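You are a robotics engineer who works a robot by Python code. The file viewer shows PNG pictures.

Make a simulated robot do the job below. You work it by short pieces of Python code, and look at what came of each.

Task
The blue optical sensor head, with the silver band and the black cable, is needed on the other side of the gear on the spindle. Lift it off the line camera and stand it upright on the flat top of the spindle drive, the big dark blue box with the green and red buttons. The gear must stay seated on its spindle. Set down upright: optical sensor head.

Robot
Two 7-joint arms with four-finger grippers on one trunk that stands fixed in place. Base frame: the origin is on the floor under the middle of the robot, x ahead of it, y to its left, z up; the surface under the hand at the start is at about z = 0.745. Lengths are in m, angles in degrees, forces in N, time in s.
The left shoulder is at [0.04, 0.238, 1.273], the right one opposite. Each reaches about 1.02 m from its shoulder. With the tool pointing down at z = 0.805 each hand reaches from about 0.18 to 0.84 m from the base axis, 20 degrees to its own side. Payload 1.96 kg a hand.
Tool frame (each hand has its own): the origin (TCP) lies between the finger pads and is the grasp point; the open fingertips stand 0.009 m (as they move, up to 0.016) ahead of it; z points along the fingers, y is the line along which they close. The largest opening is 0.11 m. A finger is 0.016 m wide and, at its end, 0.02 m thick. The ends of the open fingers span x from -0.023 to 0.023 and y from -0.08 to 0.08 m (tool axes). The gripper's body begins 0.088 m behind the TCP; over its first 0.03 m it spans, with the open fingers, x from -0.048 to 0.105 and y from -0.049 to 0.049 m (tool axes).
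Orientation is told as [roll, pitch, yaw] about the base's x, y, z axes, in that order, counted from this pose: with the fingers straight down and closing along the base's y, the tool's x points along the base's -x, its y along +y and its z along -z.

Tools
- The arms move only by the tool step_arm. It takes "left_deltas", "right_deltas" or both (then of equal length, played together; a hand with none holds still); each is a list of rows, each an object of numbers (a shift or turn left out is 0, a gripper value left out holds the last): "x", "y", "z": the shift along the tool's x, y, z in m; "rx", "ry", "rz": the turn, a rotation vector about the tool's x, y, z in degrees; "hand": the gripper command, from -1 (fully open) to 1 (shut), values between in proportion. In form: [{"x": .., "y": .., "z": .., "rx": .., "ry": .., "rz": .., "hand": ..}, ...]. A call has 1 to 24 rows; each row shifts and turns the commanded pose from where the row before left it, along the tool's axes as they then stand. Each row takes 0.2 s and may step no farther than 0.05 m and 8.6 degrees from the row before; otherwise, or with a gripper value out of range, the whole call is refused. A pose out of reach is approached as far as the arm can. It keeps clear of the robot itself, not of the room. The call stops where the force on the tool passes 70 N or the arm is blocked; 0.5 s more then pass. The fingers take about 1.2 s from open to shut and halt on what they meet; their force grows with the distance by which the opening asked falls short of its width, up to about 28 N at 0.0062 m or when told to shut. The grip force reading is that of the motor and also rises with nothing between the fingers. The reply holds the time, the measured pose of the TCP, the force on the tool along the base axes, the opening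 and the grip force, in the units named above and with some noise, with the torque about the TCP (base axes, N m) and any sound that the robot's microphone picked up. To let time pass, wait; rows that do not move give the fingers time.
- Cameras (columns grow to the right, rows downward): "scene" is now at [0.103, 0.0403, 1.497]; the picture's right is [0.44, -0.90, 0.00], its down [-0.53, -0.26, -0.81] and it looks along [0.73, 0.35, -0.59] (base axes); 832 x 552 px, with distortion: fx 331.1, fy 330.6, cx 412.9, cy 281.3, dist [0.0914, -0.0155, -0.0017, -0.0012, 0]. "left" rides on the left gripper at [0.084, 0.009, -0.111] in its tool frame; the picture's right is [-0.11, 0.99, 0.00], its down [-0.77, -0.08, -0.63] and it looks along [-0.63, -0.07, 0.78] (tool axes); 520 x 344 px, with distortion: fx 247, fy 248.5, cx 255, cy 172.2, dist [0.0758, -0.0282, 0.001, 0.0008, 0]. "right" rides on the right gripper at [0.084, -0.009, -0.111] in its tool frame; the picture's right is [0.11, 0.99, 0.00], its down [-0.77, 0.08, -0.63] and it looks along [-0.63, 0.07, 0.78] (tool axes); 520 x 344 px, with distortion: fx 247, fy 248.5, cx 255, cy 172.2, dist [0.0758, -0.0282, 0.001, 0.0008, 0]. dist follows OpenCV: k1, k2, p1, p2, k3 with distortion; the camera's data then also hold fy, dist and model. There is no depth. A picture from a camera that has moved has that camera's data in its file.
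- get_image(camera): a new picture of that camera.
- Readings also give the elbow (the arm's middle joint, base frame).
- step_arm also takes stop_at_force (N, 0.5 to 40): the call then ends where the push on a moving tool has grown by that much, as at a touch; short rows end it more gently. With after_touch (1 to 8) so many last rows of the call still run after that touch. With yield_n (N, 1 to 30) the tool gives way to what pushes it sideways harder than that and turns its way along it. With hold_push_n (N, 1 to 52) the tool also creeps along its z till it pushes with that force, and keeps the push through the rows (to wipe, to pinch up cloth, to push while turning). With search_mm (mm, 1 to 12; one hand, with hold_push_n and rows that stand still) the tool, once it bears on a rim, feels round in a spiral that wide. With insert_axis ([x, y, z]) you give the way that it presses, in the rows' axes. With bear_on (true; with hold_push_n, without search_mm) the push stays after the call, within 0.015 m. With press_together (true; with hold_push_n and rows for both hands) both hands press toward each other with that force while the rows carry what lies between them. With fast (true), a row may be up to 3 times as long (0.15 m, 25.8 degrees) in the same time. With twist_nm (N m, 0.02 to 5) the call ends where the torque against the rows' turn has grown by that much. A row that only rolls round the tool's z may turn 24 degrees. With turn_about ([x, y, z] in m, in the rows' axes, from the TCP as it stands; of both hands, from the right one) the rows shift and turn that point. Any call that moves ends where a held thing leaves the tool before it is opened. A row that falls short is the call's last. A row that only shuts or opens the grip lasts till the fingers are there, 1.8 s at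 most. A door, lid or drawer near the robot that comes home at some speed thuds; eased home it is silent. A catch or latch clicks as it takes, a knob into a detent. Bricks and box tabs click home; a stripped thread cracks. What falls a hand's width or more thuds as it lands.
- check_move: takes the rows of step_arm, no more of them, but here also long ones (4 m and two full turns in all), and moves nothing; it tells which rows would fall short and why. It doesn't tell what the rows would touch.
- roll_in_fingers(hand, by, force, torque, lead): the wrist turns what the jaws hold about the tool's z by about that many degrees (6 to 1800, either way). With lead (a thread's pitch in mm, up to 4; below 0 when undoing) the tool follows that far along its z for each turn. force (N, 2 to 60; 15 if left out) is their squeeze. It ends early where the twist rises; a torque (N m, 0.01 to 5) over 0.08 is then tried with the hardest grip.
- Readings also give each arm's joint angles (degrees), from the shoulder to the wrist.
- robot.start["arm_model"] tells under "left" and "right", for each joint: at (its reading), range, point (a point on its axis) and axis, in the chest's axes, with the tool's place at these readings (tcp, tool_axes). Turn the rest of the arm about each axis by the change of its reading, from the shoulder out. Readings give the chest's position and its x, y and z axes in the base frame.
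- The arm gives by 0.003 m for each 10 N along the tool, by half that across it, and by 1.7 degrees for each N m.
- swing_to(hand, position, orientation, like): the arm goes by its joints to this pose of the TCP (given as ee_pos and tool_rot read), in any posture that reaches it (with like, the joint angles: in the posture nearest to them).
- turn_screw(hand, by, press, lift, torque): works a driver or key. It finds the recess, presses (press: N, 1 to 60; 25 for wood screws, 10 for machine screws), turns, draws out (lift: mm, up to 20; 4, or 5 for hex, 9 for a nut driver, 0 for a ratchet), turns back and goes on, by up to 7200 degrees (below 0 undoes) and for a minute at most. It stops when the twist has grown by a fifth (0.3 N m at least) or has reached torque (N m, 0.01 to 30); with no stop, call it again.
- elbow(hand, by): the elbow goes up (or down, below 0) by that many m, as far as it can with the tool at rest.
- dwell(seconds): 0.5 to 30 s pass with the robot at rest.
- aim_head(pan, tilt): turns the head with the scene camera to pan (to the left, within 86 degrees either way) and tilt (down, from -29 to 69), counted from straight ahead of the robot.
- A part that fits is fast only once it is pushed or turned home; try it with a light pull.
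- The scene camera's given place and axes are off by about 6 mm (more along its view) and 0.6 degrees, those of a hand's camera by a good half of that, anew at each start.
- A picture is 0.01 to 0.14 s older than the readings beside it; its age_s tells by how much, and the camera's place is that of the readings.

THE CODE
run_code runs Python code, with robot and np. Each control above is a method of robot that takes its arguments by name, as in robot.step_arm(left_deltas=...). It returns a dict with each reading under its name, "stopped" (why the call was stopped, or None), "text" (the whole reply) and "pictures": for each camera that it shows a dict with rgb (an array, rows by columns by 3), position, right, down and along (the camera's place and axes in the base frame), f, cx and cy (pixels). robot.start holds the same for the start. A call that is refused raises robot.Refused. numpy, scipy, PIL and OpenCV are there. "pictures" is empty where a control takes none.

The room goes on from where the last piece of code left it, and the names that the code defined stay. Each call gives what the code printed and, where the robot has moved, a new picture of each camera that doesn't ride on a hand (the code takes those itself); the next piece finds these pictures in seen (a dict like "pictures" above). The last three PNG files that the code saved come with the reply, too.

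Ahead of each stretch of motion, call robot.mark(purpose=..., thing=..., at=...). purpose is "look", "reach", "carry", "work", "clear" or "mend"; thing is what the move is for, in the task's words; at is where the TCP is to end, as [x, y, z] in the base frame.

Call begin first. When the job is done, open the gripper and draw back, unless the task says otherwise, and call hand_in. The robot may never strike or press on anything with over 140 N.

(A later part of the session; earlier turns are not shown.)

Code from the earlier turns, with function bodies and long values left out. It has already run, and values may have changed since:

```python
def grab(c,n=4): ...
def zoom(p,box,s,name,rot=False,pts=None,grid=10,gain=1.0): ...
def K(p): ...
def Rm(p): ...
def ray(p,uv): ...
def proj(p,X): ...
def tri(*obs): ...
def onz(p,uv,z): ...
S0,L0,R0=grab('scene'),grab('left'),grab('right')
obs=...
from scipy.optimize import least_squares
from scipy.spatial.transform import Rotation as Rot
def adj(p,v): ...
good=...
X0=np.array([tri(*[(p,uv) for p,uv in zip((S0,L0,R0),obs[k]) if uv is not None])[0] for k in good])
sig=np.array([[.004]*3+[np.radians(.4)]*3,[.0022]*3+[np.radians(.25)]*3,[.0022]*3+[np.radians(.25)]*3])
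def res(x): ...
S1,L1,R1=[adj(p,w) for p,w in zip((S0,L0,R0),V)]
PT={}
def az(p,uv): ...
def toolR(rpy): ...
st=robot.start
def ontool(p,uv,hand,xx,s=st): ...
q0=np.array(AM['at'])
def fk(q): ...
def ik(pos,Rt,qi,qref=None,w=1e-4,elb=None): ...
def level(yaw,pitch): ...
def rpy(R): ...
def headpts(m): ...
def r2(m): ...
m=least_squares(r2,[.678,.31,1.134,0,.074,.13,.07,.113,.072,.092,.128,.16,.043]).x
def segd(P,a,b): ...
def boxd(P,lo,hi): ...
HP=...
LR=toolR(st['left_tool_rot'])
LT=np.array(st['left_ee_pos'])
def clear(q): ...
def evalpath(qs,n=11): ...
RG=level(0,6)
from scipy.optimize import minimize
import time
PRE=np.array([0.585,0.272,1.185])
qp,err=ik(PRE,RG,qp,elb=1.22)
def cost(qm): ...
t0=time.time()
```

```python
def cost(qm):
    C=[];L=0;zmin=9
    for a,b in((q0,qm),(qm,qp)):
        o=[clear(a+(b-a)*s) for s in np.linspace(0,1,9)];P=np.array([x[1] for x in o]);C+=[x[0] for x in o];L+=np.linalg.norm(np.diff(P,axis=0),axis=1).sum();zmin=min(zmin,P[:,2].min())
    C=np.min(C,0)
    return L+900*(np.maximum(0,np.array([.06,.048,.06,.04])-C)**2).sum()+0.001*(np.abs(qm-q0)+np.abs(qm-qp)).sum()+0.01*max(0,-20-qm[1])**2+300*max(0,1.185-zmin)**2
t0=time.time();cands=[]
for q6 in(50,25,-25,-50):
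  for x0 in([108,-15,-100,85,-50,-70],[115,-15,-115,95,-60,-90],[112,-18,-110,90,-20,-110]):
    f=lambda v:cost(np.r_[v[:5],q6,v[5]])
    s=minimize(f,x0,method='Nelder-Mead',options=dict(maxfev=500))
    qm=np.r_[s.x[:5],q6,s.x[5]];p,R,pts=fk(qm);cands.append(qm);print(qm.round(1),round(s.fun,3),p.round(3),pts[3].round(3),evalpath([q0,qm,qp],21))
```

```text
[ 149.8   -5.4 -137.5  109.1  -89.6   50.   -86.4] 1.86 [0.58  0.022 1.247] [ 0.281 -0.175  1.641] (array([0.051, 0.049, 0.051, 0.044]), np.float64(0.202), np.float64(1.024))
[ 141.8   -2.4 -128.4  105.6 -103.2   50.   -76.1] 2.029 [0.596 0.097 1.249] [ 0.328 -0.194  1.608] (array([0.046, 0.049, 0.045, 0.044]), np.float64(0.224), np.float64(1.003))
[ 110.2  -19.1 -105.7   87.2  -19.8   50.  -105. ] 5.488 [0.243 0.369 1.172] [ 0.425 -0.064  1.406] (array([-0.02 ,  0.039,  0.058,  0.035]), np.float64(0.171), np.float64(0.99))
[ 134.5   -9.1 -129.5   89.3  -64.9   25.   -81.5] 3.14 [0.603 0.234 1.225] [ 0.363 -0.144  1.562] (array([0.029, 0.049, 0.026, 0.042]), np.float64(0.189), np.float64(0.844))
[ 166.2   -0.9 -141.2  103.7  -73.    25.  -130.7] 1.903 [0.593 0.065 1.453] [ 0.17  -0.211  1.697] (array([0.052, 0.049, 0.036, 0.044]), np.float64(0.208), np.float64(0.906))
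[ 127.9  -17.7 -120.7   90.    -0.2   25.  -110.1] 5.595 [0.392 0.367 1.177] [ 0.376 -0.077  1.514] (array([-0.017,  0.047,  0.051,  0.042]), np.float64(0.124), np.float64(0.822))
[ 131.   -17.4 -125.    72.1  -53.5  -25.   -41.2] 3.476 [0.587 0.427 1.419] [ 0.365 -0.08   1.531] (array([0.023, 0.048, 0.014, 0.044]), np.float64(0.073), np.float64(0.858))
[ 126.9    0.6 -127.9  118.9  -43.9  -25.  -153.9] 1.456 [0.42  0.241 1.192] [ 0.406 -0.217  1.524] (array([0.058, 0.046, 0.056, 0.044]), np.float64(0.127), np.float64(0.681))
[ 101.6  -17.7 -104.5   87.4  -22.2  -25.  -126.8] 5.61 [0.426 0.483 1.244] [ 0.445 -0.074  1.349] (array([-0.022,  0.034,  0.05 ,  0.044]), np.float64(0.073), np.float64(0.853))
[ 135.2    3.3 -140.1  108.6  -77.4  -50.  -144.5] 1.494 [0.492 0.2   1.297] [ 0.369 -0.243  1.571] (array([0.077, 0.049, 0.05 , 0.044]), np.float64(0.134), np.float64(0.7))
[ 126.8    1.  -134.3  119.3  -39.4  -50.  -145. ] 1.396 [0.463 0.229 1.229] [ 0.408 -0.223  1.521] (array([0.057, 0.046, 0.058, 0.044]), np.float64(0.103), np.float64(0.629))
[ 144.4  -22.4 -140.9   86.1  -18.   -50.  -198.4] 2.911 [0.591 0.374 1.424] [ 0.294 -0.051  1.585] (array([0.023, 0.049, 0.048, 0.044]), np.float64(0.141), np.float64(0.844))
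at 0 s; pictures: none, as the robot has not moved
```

```python
qm=cands[10].copy()
for qq in (qm,(cands[10]+cands[9])/2):
  print(qq.round(1),evalpath([q0,qq,qp],21))
  for a,b in((q0,qq),(qq,qp)):
    for s in np.linspace(0,1,9):
        q=a+(b-a)*s;p,R,pts=fk(q);W=HP@R.T+p
        print(round(s,2),'tcp',p.round(3),'z',R[:,2].round(2),'x',R[:,0].round(2),'elb',pts[3].round(2),'wr',pts[5].round(2),clear(q)[0].round(3),'zmin',W[:,2].min().round(2))
```

```text
[ 126.8    1.  -134.3  119.3  -39.4  -50.  -145. ] (array([0.057, 0.046, 0.058, 0.044]), np.float64(0.103), np.float64(0.629))
0.0 tcp [ 0.365 -0.     1.386] z [-0.  0. -1.] x [-0.93 -0.38  0.  ] elb [ 0.4  -0.33  1.52] wr [ 0.36 -0.    1.61] [0.106 0.049 0.332 0.368] zmin 1.38
0.12 tcp [0.383 0.055 1.342] z [ 0.03  0.13 -0.99] x [-0.84 -0.53 -0.09] elb [ 0.4  -0.32  1.52] wr [0.38 0.02 1.57] [0.076 0.046 0.264 0.322] zmin 1.32
0.25 tcp [0.39  0.108 1.302] z [ 0.01  0.28 -0.96] x [-0.76 -0.62 -0.19] elb [ 0.4  -0.3   1.52] wr [0.39 0.04 1.52] [0.06  0.046 0.225 0.247] zmin 1.27
0.38 tcp [0.39  0.156 1.268] z [-0.03  0.44 -0.9 ] x [-0.69 -0.66 -0.3 ] elb [ 0.4  -0.29  1.52] wr [0.4  0.05 1.47] [0.059 0.048 0.212 0.19 ] zmin 1.23
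0.5 tcp [0.391 0.195 1.244] z [-0.07  0.6  -0.8 ] x [-0.65 -0.63 -0.42] elb [ 0.41 -0.27  1.52] wr [0.41 0.06 1.42] [0.068 0.052 0.208 0.154] zmin 1.19
0.62 tcp [0.397 0.224 1.228] z [-0.07  0.75 -0.66] x [-0.64 -0.54 -0.54] elb [ 0.41 -0.26  1.52] wr [0.41 0.05 1.38] [0.083 0.057 0.199 0.134] zmin 1.17
0.75 tcp [0.412 0.241 1.222] z [-0.04  0.86 -0.5 ] x [-0.63 -0.41 -0.66] elb [ 0.41 -0.25  1.52] wr [0.42 0.04 1.34] [0.106 0.063 0.187 0.12 ] zmin 1.16
0.88 tcp [0.435 0.243 1.222] z [ 0.04  0.94 -0.33] x [-0.6  -0.24 -0.76] elb [ 0.41 -0.23  1.52] wr [0.43 0.03 1.3 ] [0.124 0.07  0.161 0.103] zmin 1.14
1.0 tcp [0.463 0.229 1.229] z [ 0.14  0.98 -0.15] x [-0.52 -0.06 -0.85] elb [ 0.41 -0.22  1.52] wr [0.43 0.01 1.26] [0.136 0.078 0.132 0.083] zmin 1.12
0.0 tcp [0.463 0.229 1.229] z [ 0.14  0.98 -0.15] x [-0.52 -0.06 -0.85] elb [ 0.41 -0.22  1.52] wr [0.43 0.01 1.26] [0.136 0.078 0.132 0.083] zmin 1.12
0.12 tcp [0.479 0.268 1.257] z [0.23 0.97 0.05] x [-0.74  0.21 -0.63] elb [ 0.43 -0.2   1.49] wr [0.43 0.05 1.25] [0.139 0.08  0.126 0.109] zmin 1.14
0.25 tcp [0.501 0.293 1.279] z [0.36 0.91 0.21] x [-0.86  0.41 -0.31] elb [ 0.44 -0.18  1.45] wr [0.42 0.09 1.23] [0.11  0.088 0.121 0.121] zmin 1.16
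0.38 tcp [0.526 0.305 1.291] z [0.52 0.79 0.32] x [-0.85  0.53  0.07] elb [ 0.45 -0.16  1.41] wr [0.41 0.12 1.22] [0.084 0.102 0.115 0.113] zmin 1.19
0.5 tcp [0.551 0.306 1.29 ] z [0.68 0.64 0.35] x [-0.72  0.54  0.42] elb [ 0.46 -0.14  1.37] wr [0.4  0.16 1.21] [0.08  0.118 0.106 0.107] zmin 1.17
0.62 tcp [0.572 0.3   1.276] z [0.83 0.47 0.31] x [-0.53  0.47  0.71] elb [ 0.46 -0.12  1.33] wr [0.38 0.19 1.21] [0.092 0.136 0.069 0.108] zmin 1.16
0.75 tcp [0.585 0.29  1.252] z [0.93 0.3  0.2 ] x [-0.3   0.33  0.89] elb [ 0.46 -0.1   1.29] wr [0.37 0.22 1.21] [0.108 0.156 0.058 0.104] zmin 1.15
0.88 tcp [0.589 0.28  1.22 ] z [0.99 0.14 0.06] x [-0.08  0.17  0.98] elb [ 0.45 -0.08  1.26] wr [0.36 0.25 1.21] [0.109 0.176 0.064 0.092] zmin 1.15
1.0 tcp [0.585 0.272 1.185] z [ 0.99  0.   -0.1 ] x [ 0.1  -0.    0.99] elb [ 0.44 -0.06  1.22] wr [0.36 0.27 1.21] [0.111 0.196 0.078 0.044] zmin 1.14
[ 131.     2.1 -137.2  114.   -58.4  -50.  -144.7] (array([0.072, 0.048, 0.053, 0.044]), np.float64(0.12), np.float64(0.645))
0.0 tcp [ 0.365 -0.     1.386] z [-0.  0. -1.] x [-0.93 -0.38  0.  ] elb [ 0.4  -0.33  1.52] wr [ 0.36 -0.    1.61] [0.106 0.049 0.332 0.368] zmin 1.38
0.12 tcp [0.397 0.056 1.347] z [ 0.07  0.14 -0.99] x [-0.85 -0.51 -0.14] elb [ 0.4  -0.32  1.52] wr [0.38 0.02 1.57] [0.08  0.048 0.254 0.32 ] zmin 1.33
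0.25 tcp [0.418 0.109 1.312] z [ 0.11  0.3  -0.95] x [-0.75 -0.6  -0.27] elb [ 0.4  -0.3   1.53] wr [0.39 0.04 1.53] [0.072 0.05  0.197 0.246] zmin 1.28
0.38 tcp [0.433 0.156 1.284] z [ 0.11  0.46 -0.88] x [-0.65 -0.63 -0.41] elb [ 0.4  -0.29  1.53] wr [0.41 0.05 1.48] [0.079 0.054 0.166 0.187] zmin 1.25
0.5 tcp [0.443 0.194 1.263] z [ 0.1   0.62 -0.78] x [-0.56 -0.61 -0.55] elb [ 0.4  -0.28  1.53] wr [0.42 0.05 1.44] [0.091 0.058 0.152 0.148] zmin 1.22
0.62 tcp [0.452 0.221 1.252] z [ 0.08  0.76 -0.65] x [-0.48 -0.55 -0.69] elb [ 0.4  -0.27  1.54] wr [0.43 0.05 1.4 ] [0.106 0.064 0.141 0.117] zmin 1.2
0.75 tcp [0.461 0.235 1.25 ] z [ 0.06  0.87 -0.49] x [-0.4  -0.43 -0.81] elb [ 0.39 -0.25  1.54] wr [0.45 0.04 1.36] [0.122 0.071 0.131 0.105] zmin 1.19
0.88 tcp [0.47  0.234 1.256] z [ 0.05  0.95 -0.31] x [-0.3  -0.29 -0.91] elb [ 0.39 -0.24  1.54] wr [0.46 0.02 1.33] [0.125 0.078 0.121 0.106] zmin 1.17
1.0 tcp [0.478 0.219 1.269] z [ 0.03  0.99 -0.13] x [-0.19 -0.12 -0.97] elb [ 0.39 -0.23  1.55] wr [ 0.47 -0.01  1.3 ] [0.123 0.086 0.114 0.12 ] zmin 1.16
0.0 tcp [0.478 0.219 1.269] z [ 0.03  0.99 -0.13] x [-0.19 -0.12 -0.97] elb [ 0.39 -0.23  1.55] wr [ 0.47 -0.01  1.3 ] [0.123 0.086 0.114 0.12 ] zmin 1.16
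0.12 tcp [0.483 0.263 1.3  ] z [0.08 0.99 0.11] x [-0.53  0.14 -0.83] elb [ 0.41 -0.21  1.51] wr [0.46 0.04 1.27] [0.125 0.082 0.112 0.133] zmin 1.16
0.25 tcp [0.5   0.29  1.324] z [0.21 0.92 0.32] x [-0.77  0.36 -0.53] elb [ 0.43 -0.19  1.47] wr [0.45 0.08 1.25] [0.115 0.087 0.107 0.156] zmin 1.17
0.38 tcp [0.525 0.303 1.337] z [0.39 0.8  0.45] x [-0.87  0.48 -0.12] elb [ 0.45 -0.17  1.43] wr [0.44 0.12 1.23] [0.088 0.099 0.101 0.135] zmin 1.2
0.5 tcp [0.552 0.304 1.333] z [0.58 0.64 0.49] x [-0.81  0.51  0.29] elb [ 0.46 -0.14  1.39] wr [0.42 0.16 1.22] [0.077 0.115 0.094 0.117] zmin 1.19
0.62 tcp [0.576 0.297 1.312] z [0.77 0.47 0.44] x [-0.63  0.45  0.63] elb [ 0.46 -0.12  1.34] wr [0.4  0.19 1.21] [0.087 0.133 0.086 0.116] zmin 1.17
0.75 tcp [0.591 0.287 1.276] z [0.91 0.29 0.3 ] x [-0.39  0.32  0.86] elb [ 0.46 -0.1   1.3 ] wr [0.38 0.22 1.21] [0.104 0.154 0.053 0.111] zmin 1.16
0.88 tcp [0.594 0.278 1.232] z [0.99 0.13 0.11] x [-0.13  0.16  0.98] elb [ 0.45 -0.08  1.26] wr [0.37 0.25 1.21] [0.111 0.175 0.059 0.093] zmin 1.16
1.0 tcp [0.585 0.272 1.185] z [ 0.99  0.   -0.1 ] x [ 0.1  -0.    0.99] elb [ 0.44 -0.06  1.22] wr [0.36 0.27 1.21] [0.111 0.196 0.078 0.044] zmin 1.14
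at 0 s; pictures: none, as the robot has not moved
```

```python
qm=0.75*cands[10]+0.25*cands[9];pm,Rm_,_=fk(qm)
robot.mark(purpose='reach',thing='optical sensor head',at=[0.69,0.272,1.17])
r=robot.swing_to(hand='right',position=pm.round(4).tolist(),orientation=rpy(Rm_).round(2).tolist(),like=qm.round(1).tolist())
print(qm.round(1));print(r['text'])
if r['stopped'] is None and np.abs(np.array(r['right_joint angles'])-qm).max()<10:
    r=robot.swing_to(hand='right',position=PRE.tolist(),orientation=rpy(RG).round(2).tolist(),like=qp.round(1).tolist())
    print(qp.round(1));print(r['text'])
R2,L2=grab('right'),grab('left')
zoom(R2,(0,0,520,344),2,'r.png',gain=1.2,grid=20)
zoom(L2,(0,0,520,344),2,'l.png',gain=1.2,grid=20)
```

```text
[ 128.9    1.6 -135.8  116.6  -48.9  -50.  -144.9]
clock: 5.0
left_ee_pos: [0.2582, 0.2584, 1.3851]
left_tool_rot: [0.0, 0.0, 22.4]
left_contact_force: [-0.2, 0.7, 0.3]
left_ft_torque: [0.0, 0.0, -0.01]
left_grip_width: 0.11
left_gripper_force: 0.0
left_joint angles: [127.2, 52.2, -64.2, 129.7, -90.4, 144.5, -120.1]
left_elbow: [0.2661, 0.5693, 1.4635]
right_ee_pos: [0.4712, 0.225, 1.2514]
right_tool_rot: [69.7, -67.8, 14.0]
right_contact_force: [-0.2, -0.7, 1.2]
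right_ft_torque: [-0.01, -0.01, 0.01]
right_grip_width: 0.1101
right_gripper_force: 0.2
right_joint angles: [127.9, 2.9, -134.1, 116.8, -49.2, -47.5, -147.0]
right_elbow: [0.4027, -0.2369, 1.5288]
chest position: [-0.0006, -0.0004, 1.2739]
chest axes: [[1.0, 0.0, 0.0], [0.0, 1.0, 0.0001], [0.0, -0.0001, 1.0]]
head pan, tilt: [25.9, 36.1]
[  82.7  -19.1  -93.7   90.2   54.6 -141.   -31.9]
clock: 8.2
left_ee_pos: [0.2582, 0.2586, 1.385]
left_tool_rot: [0.0, 0.0, 22.4]
left_contact_force: [-0.2, 0.2, -0.3]
left_ft_torque: [0.02, -0.01, 0.02]
left_grip_width: 0.11
left_gripper_force: 0.0
left_joint angles: [127.2, 52.2, -64.2, 129.7, -90.4, 144.5, -120.1]
left_elbow: [0.2661, 0.5693, 1.4635]
right_ee_pos: [0.5857, 0.2718, 1.1845]
right_tool_rot: [-0.8, 83.7, 179.3]
right_contact_force: [0.1, 0.4, -0.6]
right_ft_torque: [0.02, 0.0, 0.02]
right_grip_width: 0.1101
right_gripper_force: 0.0
right_joint angles: [80.9, -19.0, -91.8, 90.4, 52.2, -141.0, -34.3]
right_elbow: [0.4452, -0.0626, 1.2091]
chest position: [-0.0006, -0.0002, 1.2739]
chest axes: [[1.0, 0.0, 0.0], [0.0, 1.0, -0.0001], [0.0, 0.0001, 1.0]]
head pan, tilt: [25.9, 36.1]
at 8 s; pictures: scene, r.png, l.png
```

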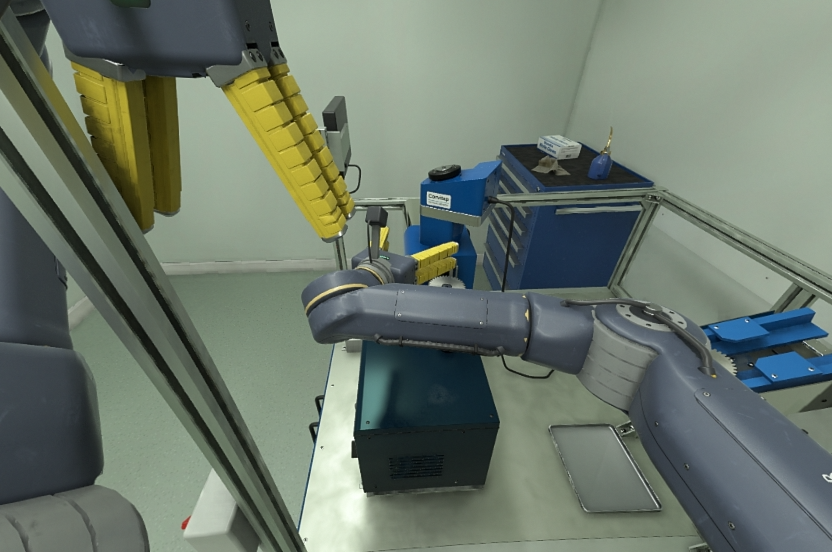

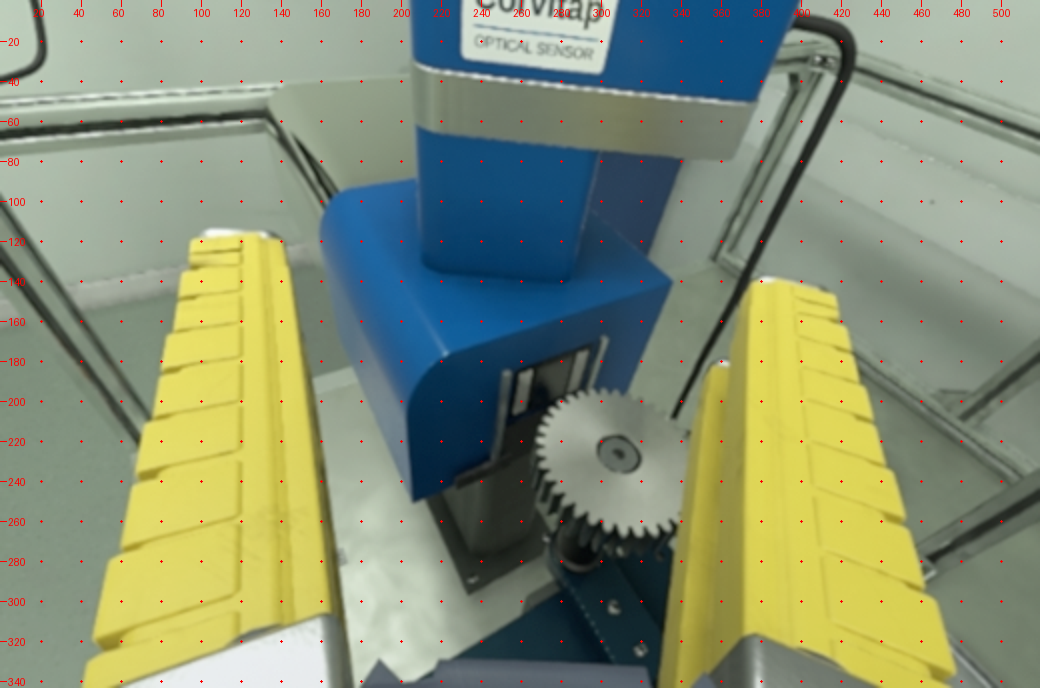

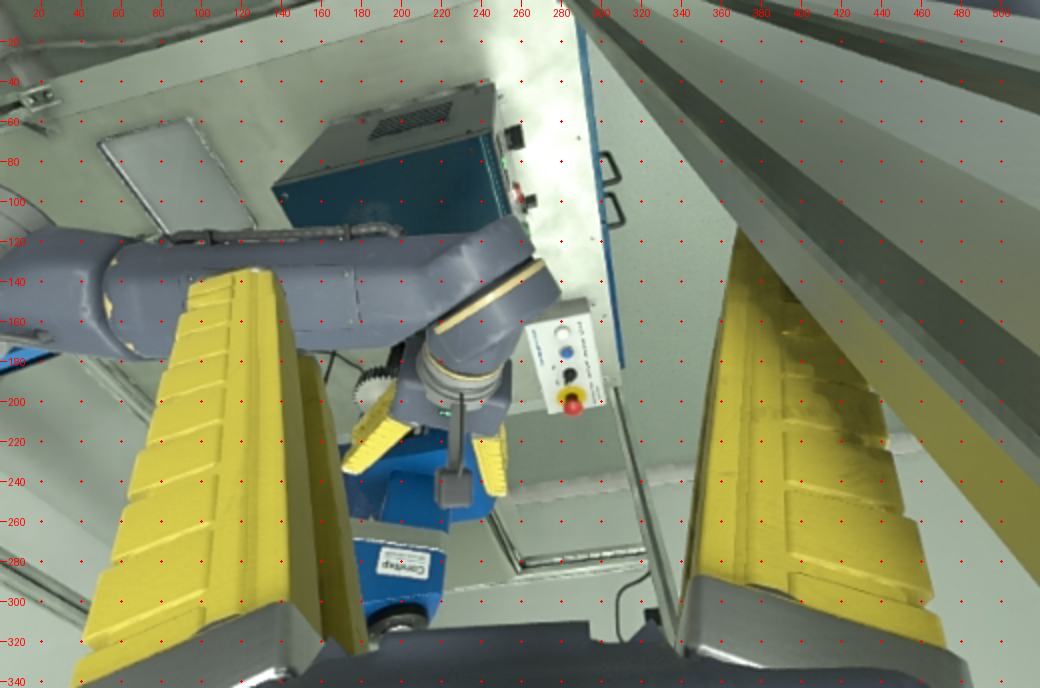

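```python
H=headpts(m)
pts=proj(R2,list(H.values())+[PT[k] for k in('gear','camFR','lBL','lBR','arm1','arm2')])
for k,u in zip(list(H)+['gear','camFR','lBL','lBR','arm1','arm2'],pts):print(k,u.round(1))
zoom(R2,(190,0,400,190),6,'r.png',gain=1.3,pts=pts)
zoom(R2,(240,170,360,344),6,'r2.png',gain=1.3,pts=pts)
print({k:v for k,v in R2.items() if k!='rgb'})
```

```text
footFL [214.9 133.5]
footFR [286.3 140.3]
footBR [282.3 104.5]
footBL [222.4  98.3]
bandBFL [213.5  61.1]
bandBFR [371.   77.9]
bandTFR [384.3  48.9]
bandTFL [212.9  29.6]
topFL [211.1 -54.8]
topFR [451.4 -99.5]
topBR [381.3 -96.4]
topB2 [324.6 -85.4]
topB3 [335.1 -84.8]
neckFR [303.3  71.3]
gear [313.5 227.7]
camFR [340.7 139.6]
lBL [235.   23.7]
lBR [308.   33.4]
arm1 [323.7 327.5]
arm2 [311.4 306.8]
{'position': array([0.4842, 0.2815, 1.2815]), 'right': array([ 0.0129, -0.9946,  0.1034]), 'down': array([-0.7093, -0.082 , -0.7001]), 'along': array([ 0.7048, -0.0644, -0.7065]), 'f': 247.0, 'cx': 255.0, 'cy': 172.2, 'fy': 248.5, 'dist': array([ 0.0758, -0.0282,  0.001 ,  0.0008,  0.    ]), 'model': 'radial', 'age_s': 0.026}
at 8 s; pictures: r.png, r2.png
```

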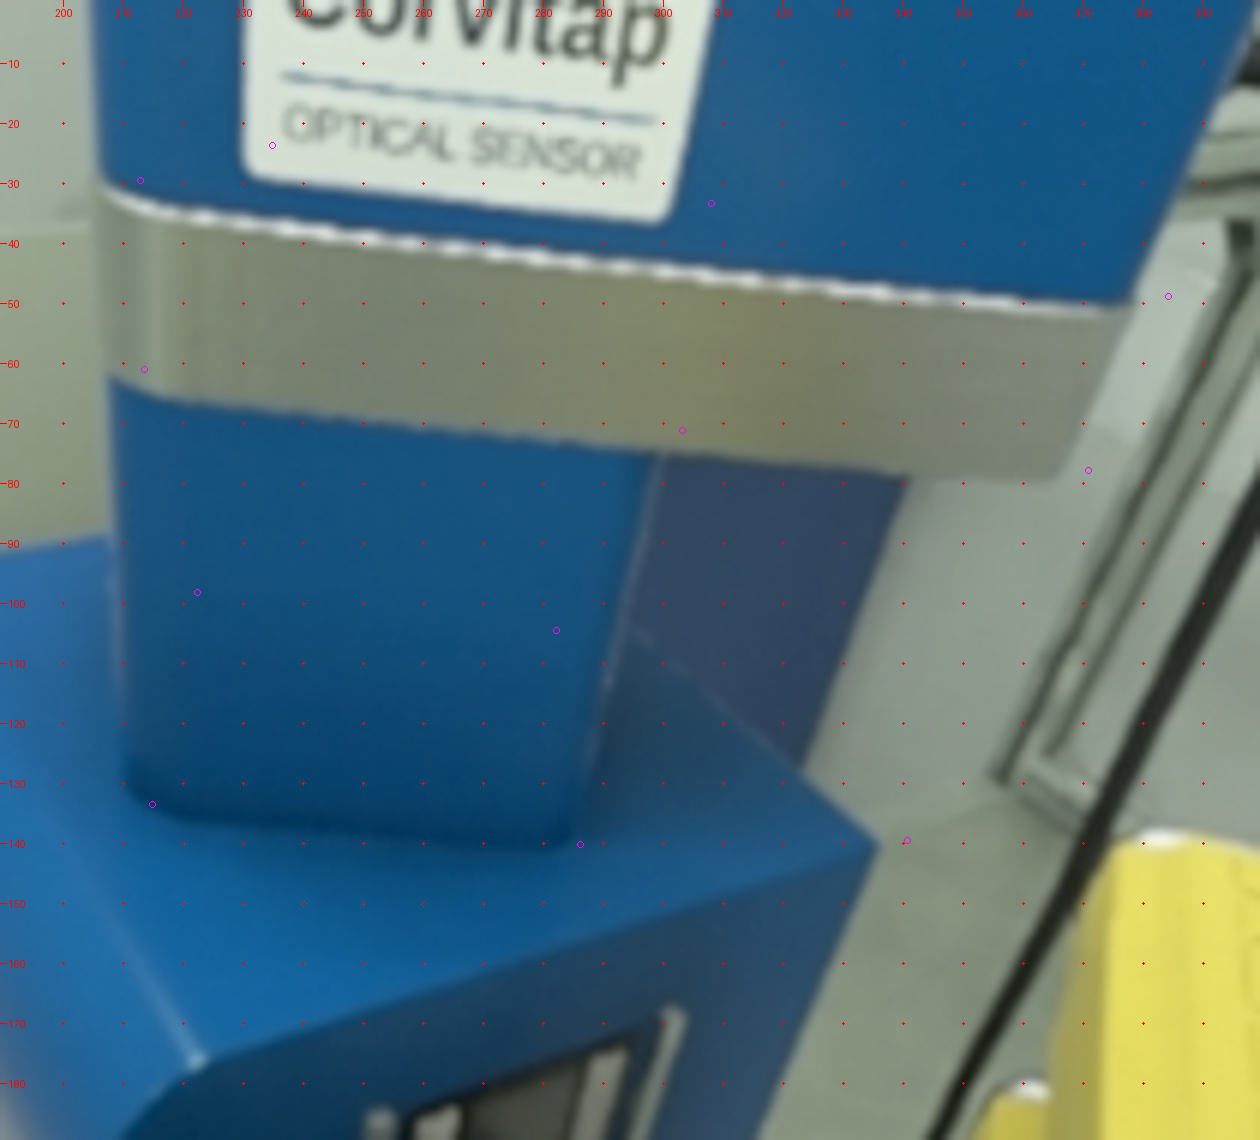

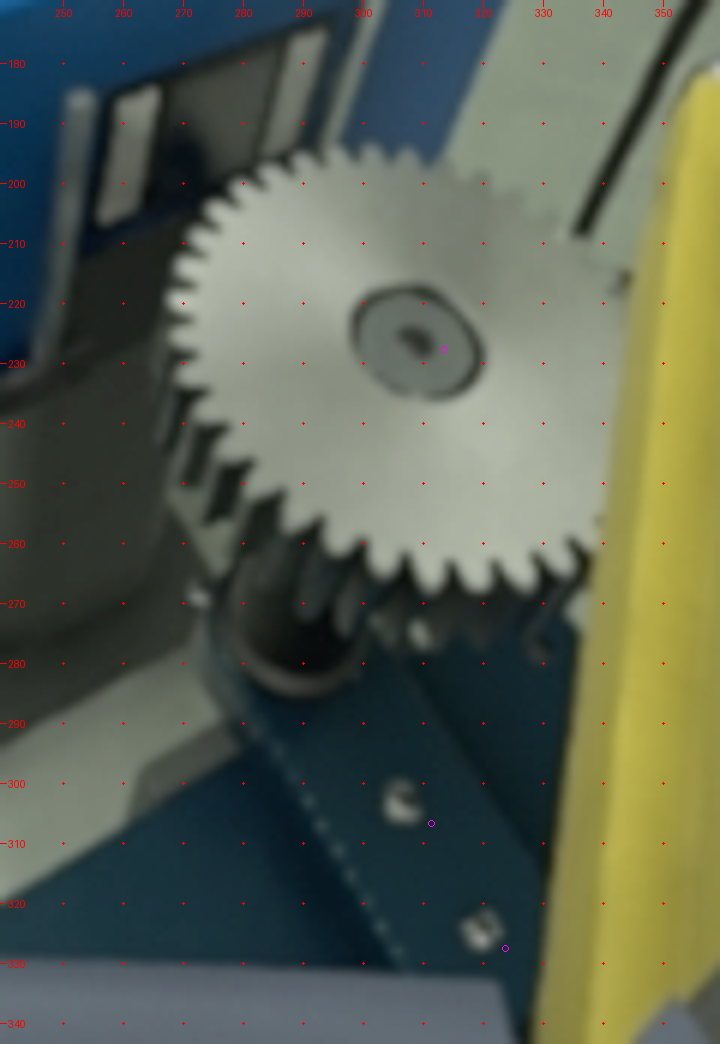

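```python
o2={'gear':(309,226.3),'camFR':(336.3,140.5),'lBL':(229.8,29),'lBR':(301,37.4),'arm1':(319.7,324.3),'arm2':(306.5,303)}
def adjc(p,v):
    M=Rm(p).T; return adj(p,np.r_[M@v[:3],M@v[3:]])
def cams(x):
    v=x[:18].reshape(3,6); return [adjc(S0,v[0]),adjc(L0,v[1]),adjc(R0,v[2]),adjc(R2,v[2]+x[18:24])]
def res(x):
    X=x[24:].reshape(-1,3);cs=cams(x)
    r=list((x[:18].reshape(3,6)/sig).ravel())+list(x[18:24]/np.array([.0005]*3+[np.radians(.1)]*3))
    for k,Xi in zip(good,X):
        for c,uv,s in zip(cs,obs[k]+[o2.get(k)],(.4,.4,.4,.6)):
            if uv is not None: r+=list((proj(c,Xi)[0]-uv)/s)
    zs=[X[good.index(k)][2] for k in('scrFL','scrFR','scrBL','scrBR')]
    r+=list((np.array(zs)-np.mean(zs))/.0005)
    return np.array(r)
sol=least_squares(res,np.r_[np.zeros(24),X0.ravel()],x_scale=0.01)
V=sol.x[:18].reshape(3,6); print(V[:,:3].round(4),np.degrees(V[:,3:]).round(2),sol.cost)
S1,L1,R1,R3=cams(sol.x)
for k,v in obs.items():
    t=tri(*[(p,uv) for p,uv in zip((S1,L1,R1,R3),v+[o2.get(k)]) if uv is not None]);PT[k]=t[0];print(k,t[0])
m=least_squares(r2,m).x;print(m.round(4))
zc=PT['camFR'][2]
print('foot edge',[onz(R3,uv,zc) for uv in[(210.3,129),(222,136),(250,138.7),(280,141.3),(286.5,138.5)]])
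def onx(p,uv,x):
    o,d=ray(p,uv); return (o+d*(x-o[0])/d[0]).round(4)
xf=onz(R3,(250,138.7),zc)[0]
print('sides',[onx(R3,uv,xf+.007) for uv in[(207.5,66),(208.5,100),(210,125),(299.5,76),(293.5,105),(287.5,135)]])
print('band',[onx(R3,uv,xf) for uv in[(220,66.3),(300,74.5),(360,79.5),(220,35.3),(370,51)]])
print('band yaw',[onz(R3,uv,1.223) for uv in[(220,35.3),(300,44.5),(370,51)]])
```

```text
[[-0.0003  0.003   0.0008]
 [ 0.0021  0.0019 -0.0009]
 [-0.0006 -0.0012  0.0004]] [[-0.08 -0.23 -0.5 ]
 [-0.07  0.18 -0.08]
 [ 0.03 -0.19  0.2 ]] 14.027535315340574
gear [0.6112 0.2154 1.0918]
lTL [0.6836 0.2981 1.2507]
lTR [0.6824 0.2459 1.2518]
lBR [0.6822 0.2455 1.2246]
lBL [0.6792 0.2965 1.2259]
topFL [0.6924 0.3156 1.2586]
topFR [0.6837 0.1862 1.2917]
topBR [0.7994 0.186  1.2924]
topB2 [0.7925 0.2285 1.284 ]
topB3 [0.7549 0.2309 1.2827]
bandTFR [0.6779 0.1827 1.224 ]
bandBFR [0.6749 0.1818 1.2037]
bandTFL [0.6888 0.3134 1.2169]
footFR [0.6833 0.2399 1.1315]
footFL [0.6915 0.3137 1.1249]
footBR [0.752  0.2405 1.1283]
knob [0.7234 0.2817 1.2841]
camFR [0.695  0.1838 1.1285]
cable [0.7238 0.1827 1.2394]
scrFL [0.3507 0.2451 0.9731]
scrFR [0.4548 0.0645 0.9726]
scrBL [0.5135 0.3394 0.9706]
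scrBR [0.6165 0.1568 0.9737]
boxFR [0.4509 0.0497 0.9717]
boxBR [0.6328 0.153  0.9717]
arm1 [0.5613 0.1865 0.9909]
arm2 [0.5803 0.1972 0.9908]
blue [0.7076 0.5003 0.8016]
side1 [0.3416 0.238  0.7725]
side2 [0.4213 0.0993 0.7731]
side3 [0.3416 0.2391 0.9467]
side4 [0.4212 0.1001 0.9485]
anchor [0.9409 0.1671 0.7692]
loopR [ 0.8577 -0.0469  0.7447]
loopF [ 0.778  -0.0259  0.7581]
[ 0.6868  0.3124  1.1281 -0.2154  0.0711  0.1259  0.0684  0.1132  0.0688
  0.0904  0.1335  0.1639  0.0448]
foot edge [array([0.6955, 0.3157, 1.1285]), array([0.6857, 0.3027, 1.1285]), array([0.6853, 0.2745, 1.1285]), array([0.6853, 0.2438, 1.1285]), array([0.6909, 0.2367, 1.1285])]
sides [array([0.6923, 0.3153, 1.1932]), array([0.6923, 0.3157, 1.1627]), array([0.6923, 0.3153, 1.1356]), array([0.6923, 0.2381, 1.193 ]), array([0.6923, 0.2373, 1.166 ]), array([0.6923, 0.2362, 1.132 ])]
band [array([0.6853, 0.3043, 1.1971]), array([0.6853, 0.2394, 1.1972]), array([0.6853, 0.19  , 1.1976]), array([0.6853, 0.3041, 1.2192]), array([0.6853, 0.1915, 1.2192])]
band yaw [array([0.6731, 0.3028, 1.223 ]), array([0.6728, 0.247 , 1.223 ]), array([0.6733, 0.1969, 1.223 ])]
at 8 s; pictures: none, as the robot has not moved
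```

```python
def pose(r): return np.array(r['right_ee_pos']),toolR(r['right_tool_rot'])
def rows(p,R,poses,hands=None):
    out=[]
    for i,(p2,R2_) in enumerate(poses):
        d=R.T@(np.array(p2)-p);w=np.degrees(Rot.from_matrix(R.T@R2_).as_rotvec())
        row=dict(x=d[0],y=d[1],z=d[2],rx=w[0],ry=w[1],rz=w[2]);row={k:float(round(v,5)) for k,v in row.items()}
        if hands is not None and hands[i] is not None: row['hand']=float(hands[i])
        out.append(row);p,R=np.array(p2),R2_
    return out
def show(r): print({k:r[k] for k in r if k.startswith('right') or k in('stopped','clock')}, [l for l in r['text'].split('\n') if not l.startswith(('left','right','chest','head','clock'))])
def sm(t): t=np.clip(t,0,1); return t*t*(3-2*t)
p,R=pose(r);G=np.array([0.707,0.2763,1.165])
ps=[]
for t in np.linspace(0,1,11)[1:]:
    ps.append((p+(G-p)*np.array([sm(t),sm(t/.55),sm(t/.55)]),RG))
rw=rows(p,R,ps);c=robot.check_move(right_deltas=rw);print(c['text'])
robot.mark(purpose='reach',thing='optical sensor head',at=G.tolist())
r=robot.step_arm(right_deltas=rw);show(r)
R4,L4=grab('right'),grab('left')
zoom(R4,(0,0,520,344),2,'r.png',gain=1.2,grid=20)
zoom(L4,(150,170,290,330),6,'l.png',gain=1.2,grid=20)
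```

```text
every row is in reach
{'stopped': None, 'clock': 10.7, 'right_ee_pos': [0.7063, 0.2754, 1.1664], 'right_tool_rot': [1.3, 84.3, -178.6], 'right_contact_force': [-0.6, -0.1, 0.4], 'right_ft_torque': [0.01, 0.01, 0.04], 'right_grip_width': 0.1101, 'right_gripper_force': 0.0, 'right_joint angles': [88.7, -19.4, -102.4, 70.7, 42.9, -107.8, -44.1], 'right_elbow': [0.4484, -0.0614, 1.2554], "right joints allow a turn about the tool's z of": [140.0, -140.0]} []
at 11 s; pictures: scene, r.png, l.png
```

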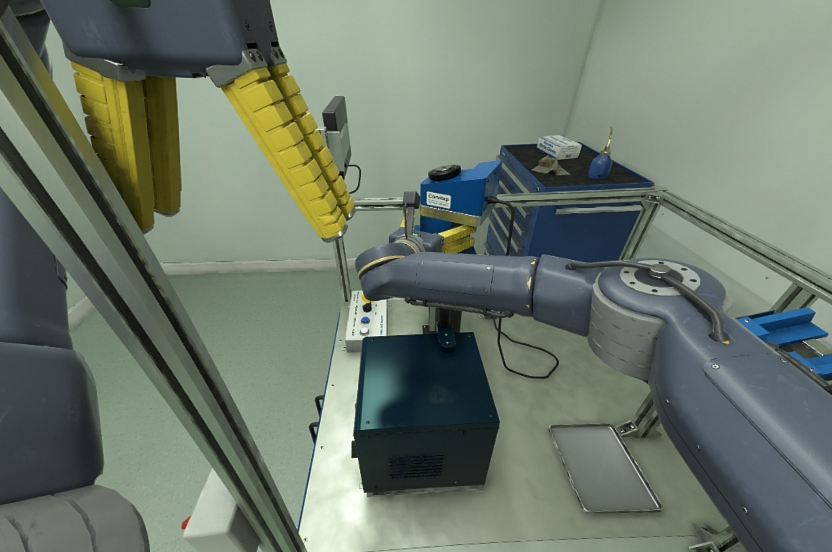

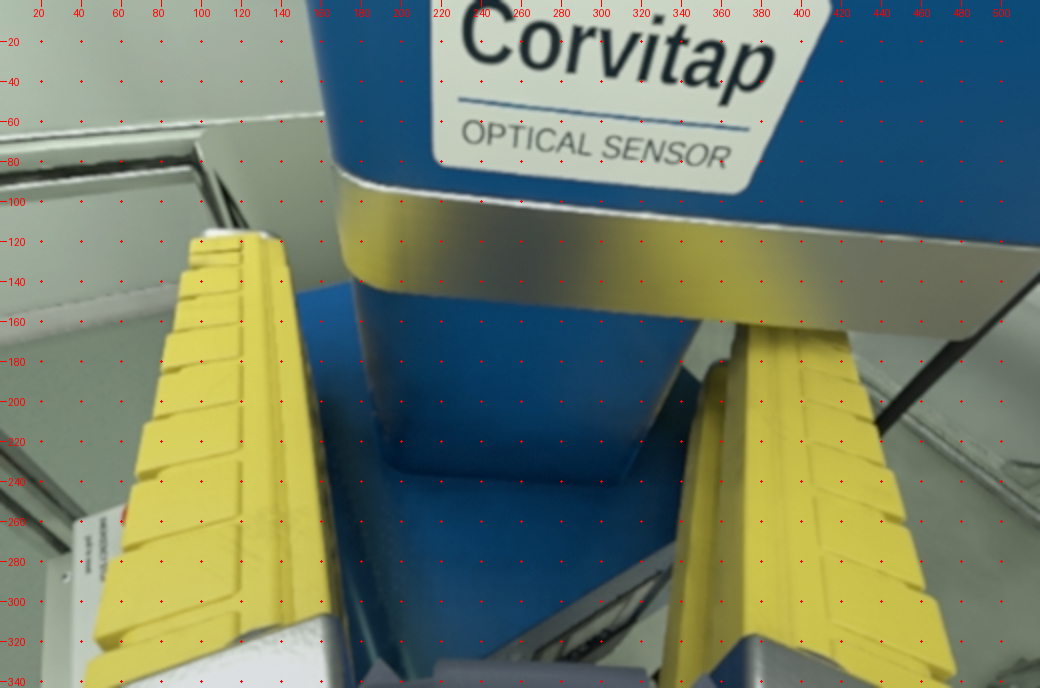

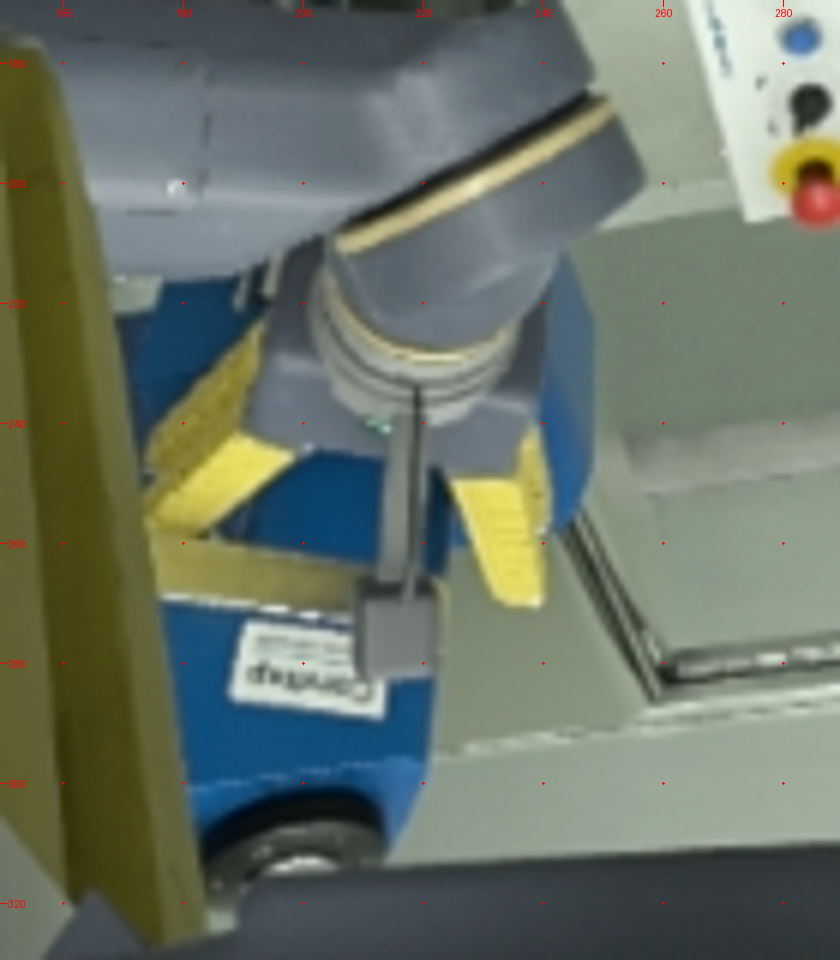

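```python
R4a=adjc(R4,V[2])
sd=[onx(R4a,uv,xf+.007) for uv in[(177,150),(347,163),(190,225),(316,232)]];print(sd,onz(R4a,(250,239),zc))
off=(sd[0][1]+sd[1][1])/2-r['right_ee_pos'][1];print(off)
if abs(off)<0.003:
    robot.mark(purpose='reach',thing='optical sensor head',at=G.tolist())
    r=robot.step_arm(right_deltas=[{'hand':1}]);show(r)
    R5,L5=grab('right'),grab('left')
    zoom(R5,(0,0,520,344),2,'r.png',gain=1.2,grid=20)
    zoom(L5,(150,170,290,330),6,'l.png',gain=1.2,grid=20)
```

```text
[array([0.6923, 0.3141, 1.1856]), array([0.6923, 0.2353, 1.1865]), array([0.6923, 0.313 , 1.1254]), array([0.6923, 0.2334, 1.1271])] [0.6833 0.2756 1.1285]
-0.0006999999999999784
{'stopped': None, 'clock': 12.1, 'right_ee_pos': [0.7067, 0.2756, 1.1664], 'right_tool_rot': [1.1, 84.1, -178.8], 'right_contact_force': [0.0, -0.3, 0.9], 'right_mean force': [0.22, 0.52, 0.23], 'right_ft_torque': [-0.12, 0.08, 0.05], 'right_grip_width': 0.0789, 'right_gripper_force': 25.9, 'right_joint angles': [88.7, -19.5, -102.4, 70.6, 42.8, -107.6, -44.1], 'right_elbow': [0.4484, -0.0614, 1.2554], "right joints allow a turn about the tool's z of": [140.0, -140.0]} []
at 12 s; pictures: scene, r.png, l.png
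```

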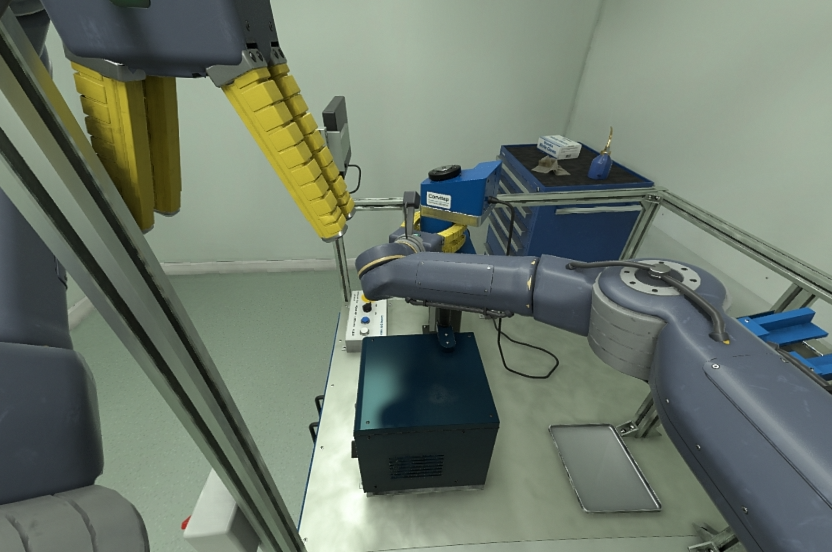

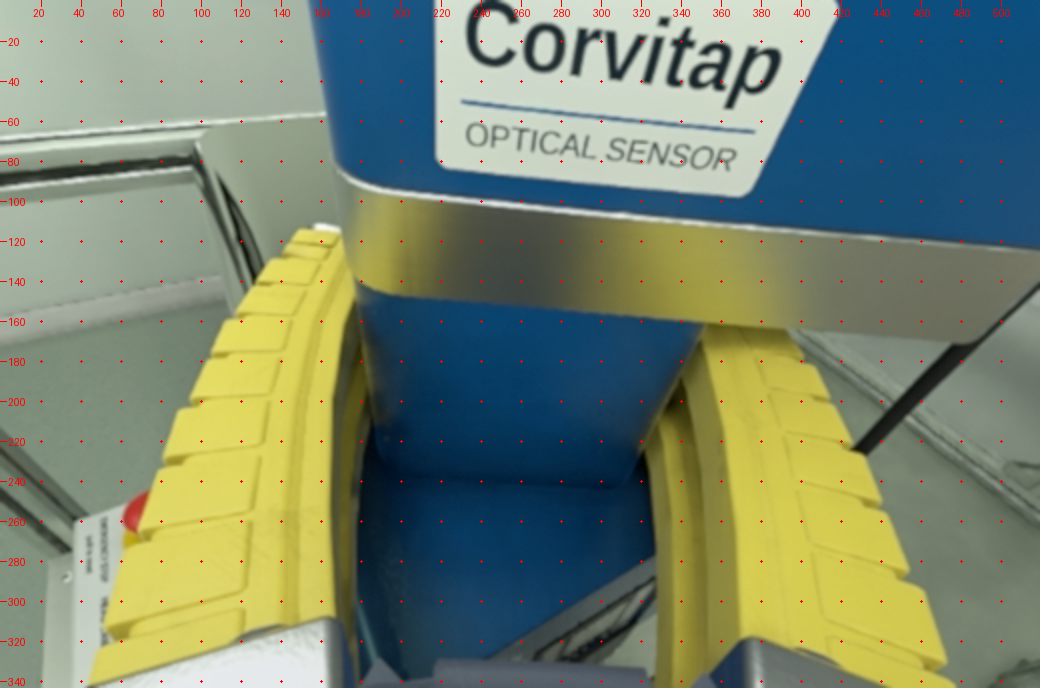

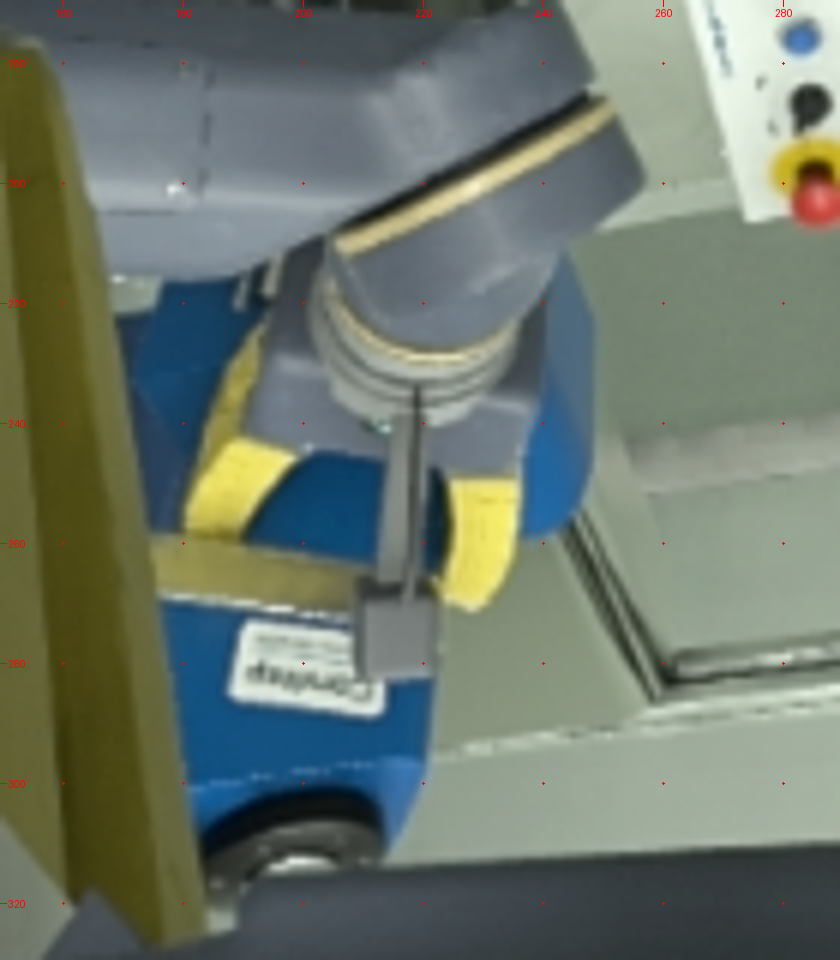

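```python
pg,Rg=pose(r)
robot.mark(purpose='carry',thing='optical sensor head',at=[0.44,0.20,1.01])
ps=[(pg+np.array([0,0,0.03*sm(t)]),Rg) for t in np.linspace(0,1,6)[1:]]
r=robot.step_arm(right_deltas=rows(pg,Rg,ps));show(r)
R6,L6=grab('right'),grab('left')
zoom(R6,(0,0,520,344),2,'r.png',gain=1.2,grid=20)
zoom(L6,(150,170,290,330),6,'l.png',gain=1.2,grid=20)
```

```text
{'stopped': None, 'clock': 13.5, 'right_ee_pos': [0.7071, 0.2771, 1.1957], 'right_tool_rot': [0.5, 84.2, -179.4], 'right_contact_force': [0.4, 0.3, -11.7], 'right_ft_torque': [0.39, 0.24, 0.03], 'right_grip_width': 0.0789, 'right_gripper_force': 25.1, 'right_joint angles': [90.8, -19.0, -99.9, 71.6, 44.3, -108.3, -46.0], 'right_elbow': [0.4491, -0.0635, 1.2754], "right joints allow a turn about the tool's z of": [130.0, -70.0]} []
at 14 s; pictures: scene, r.png, l.png
```

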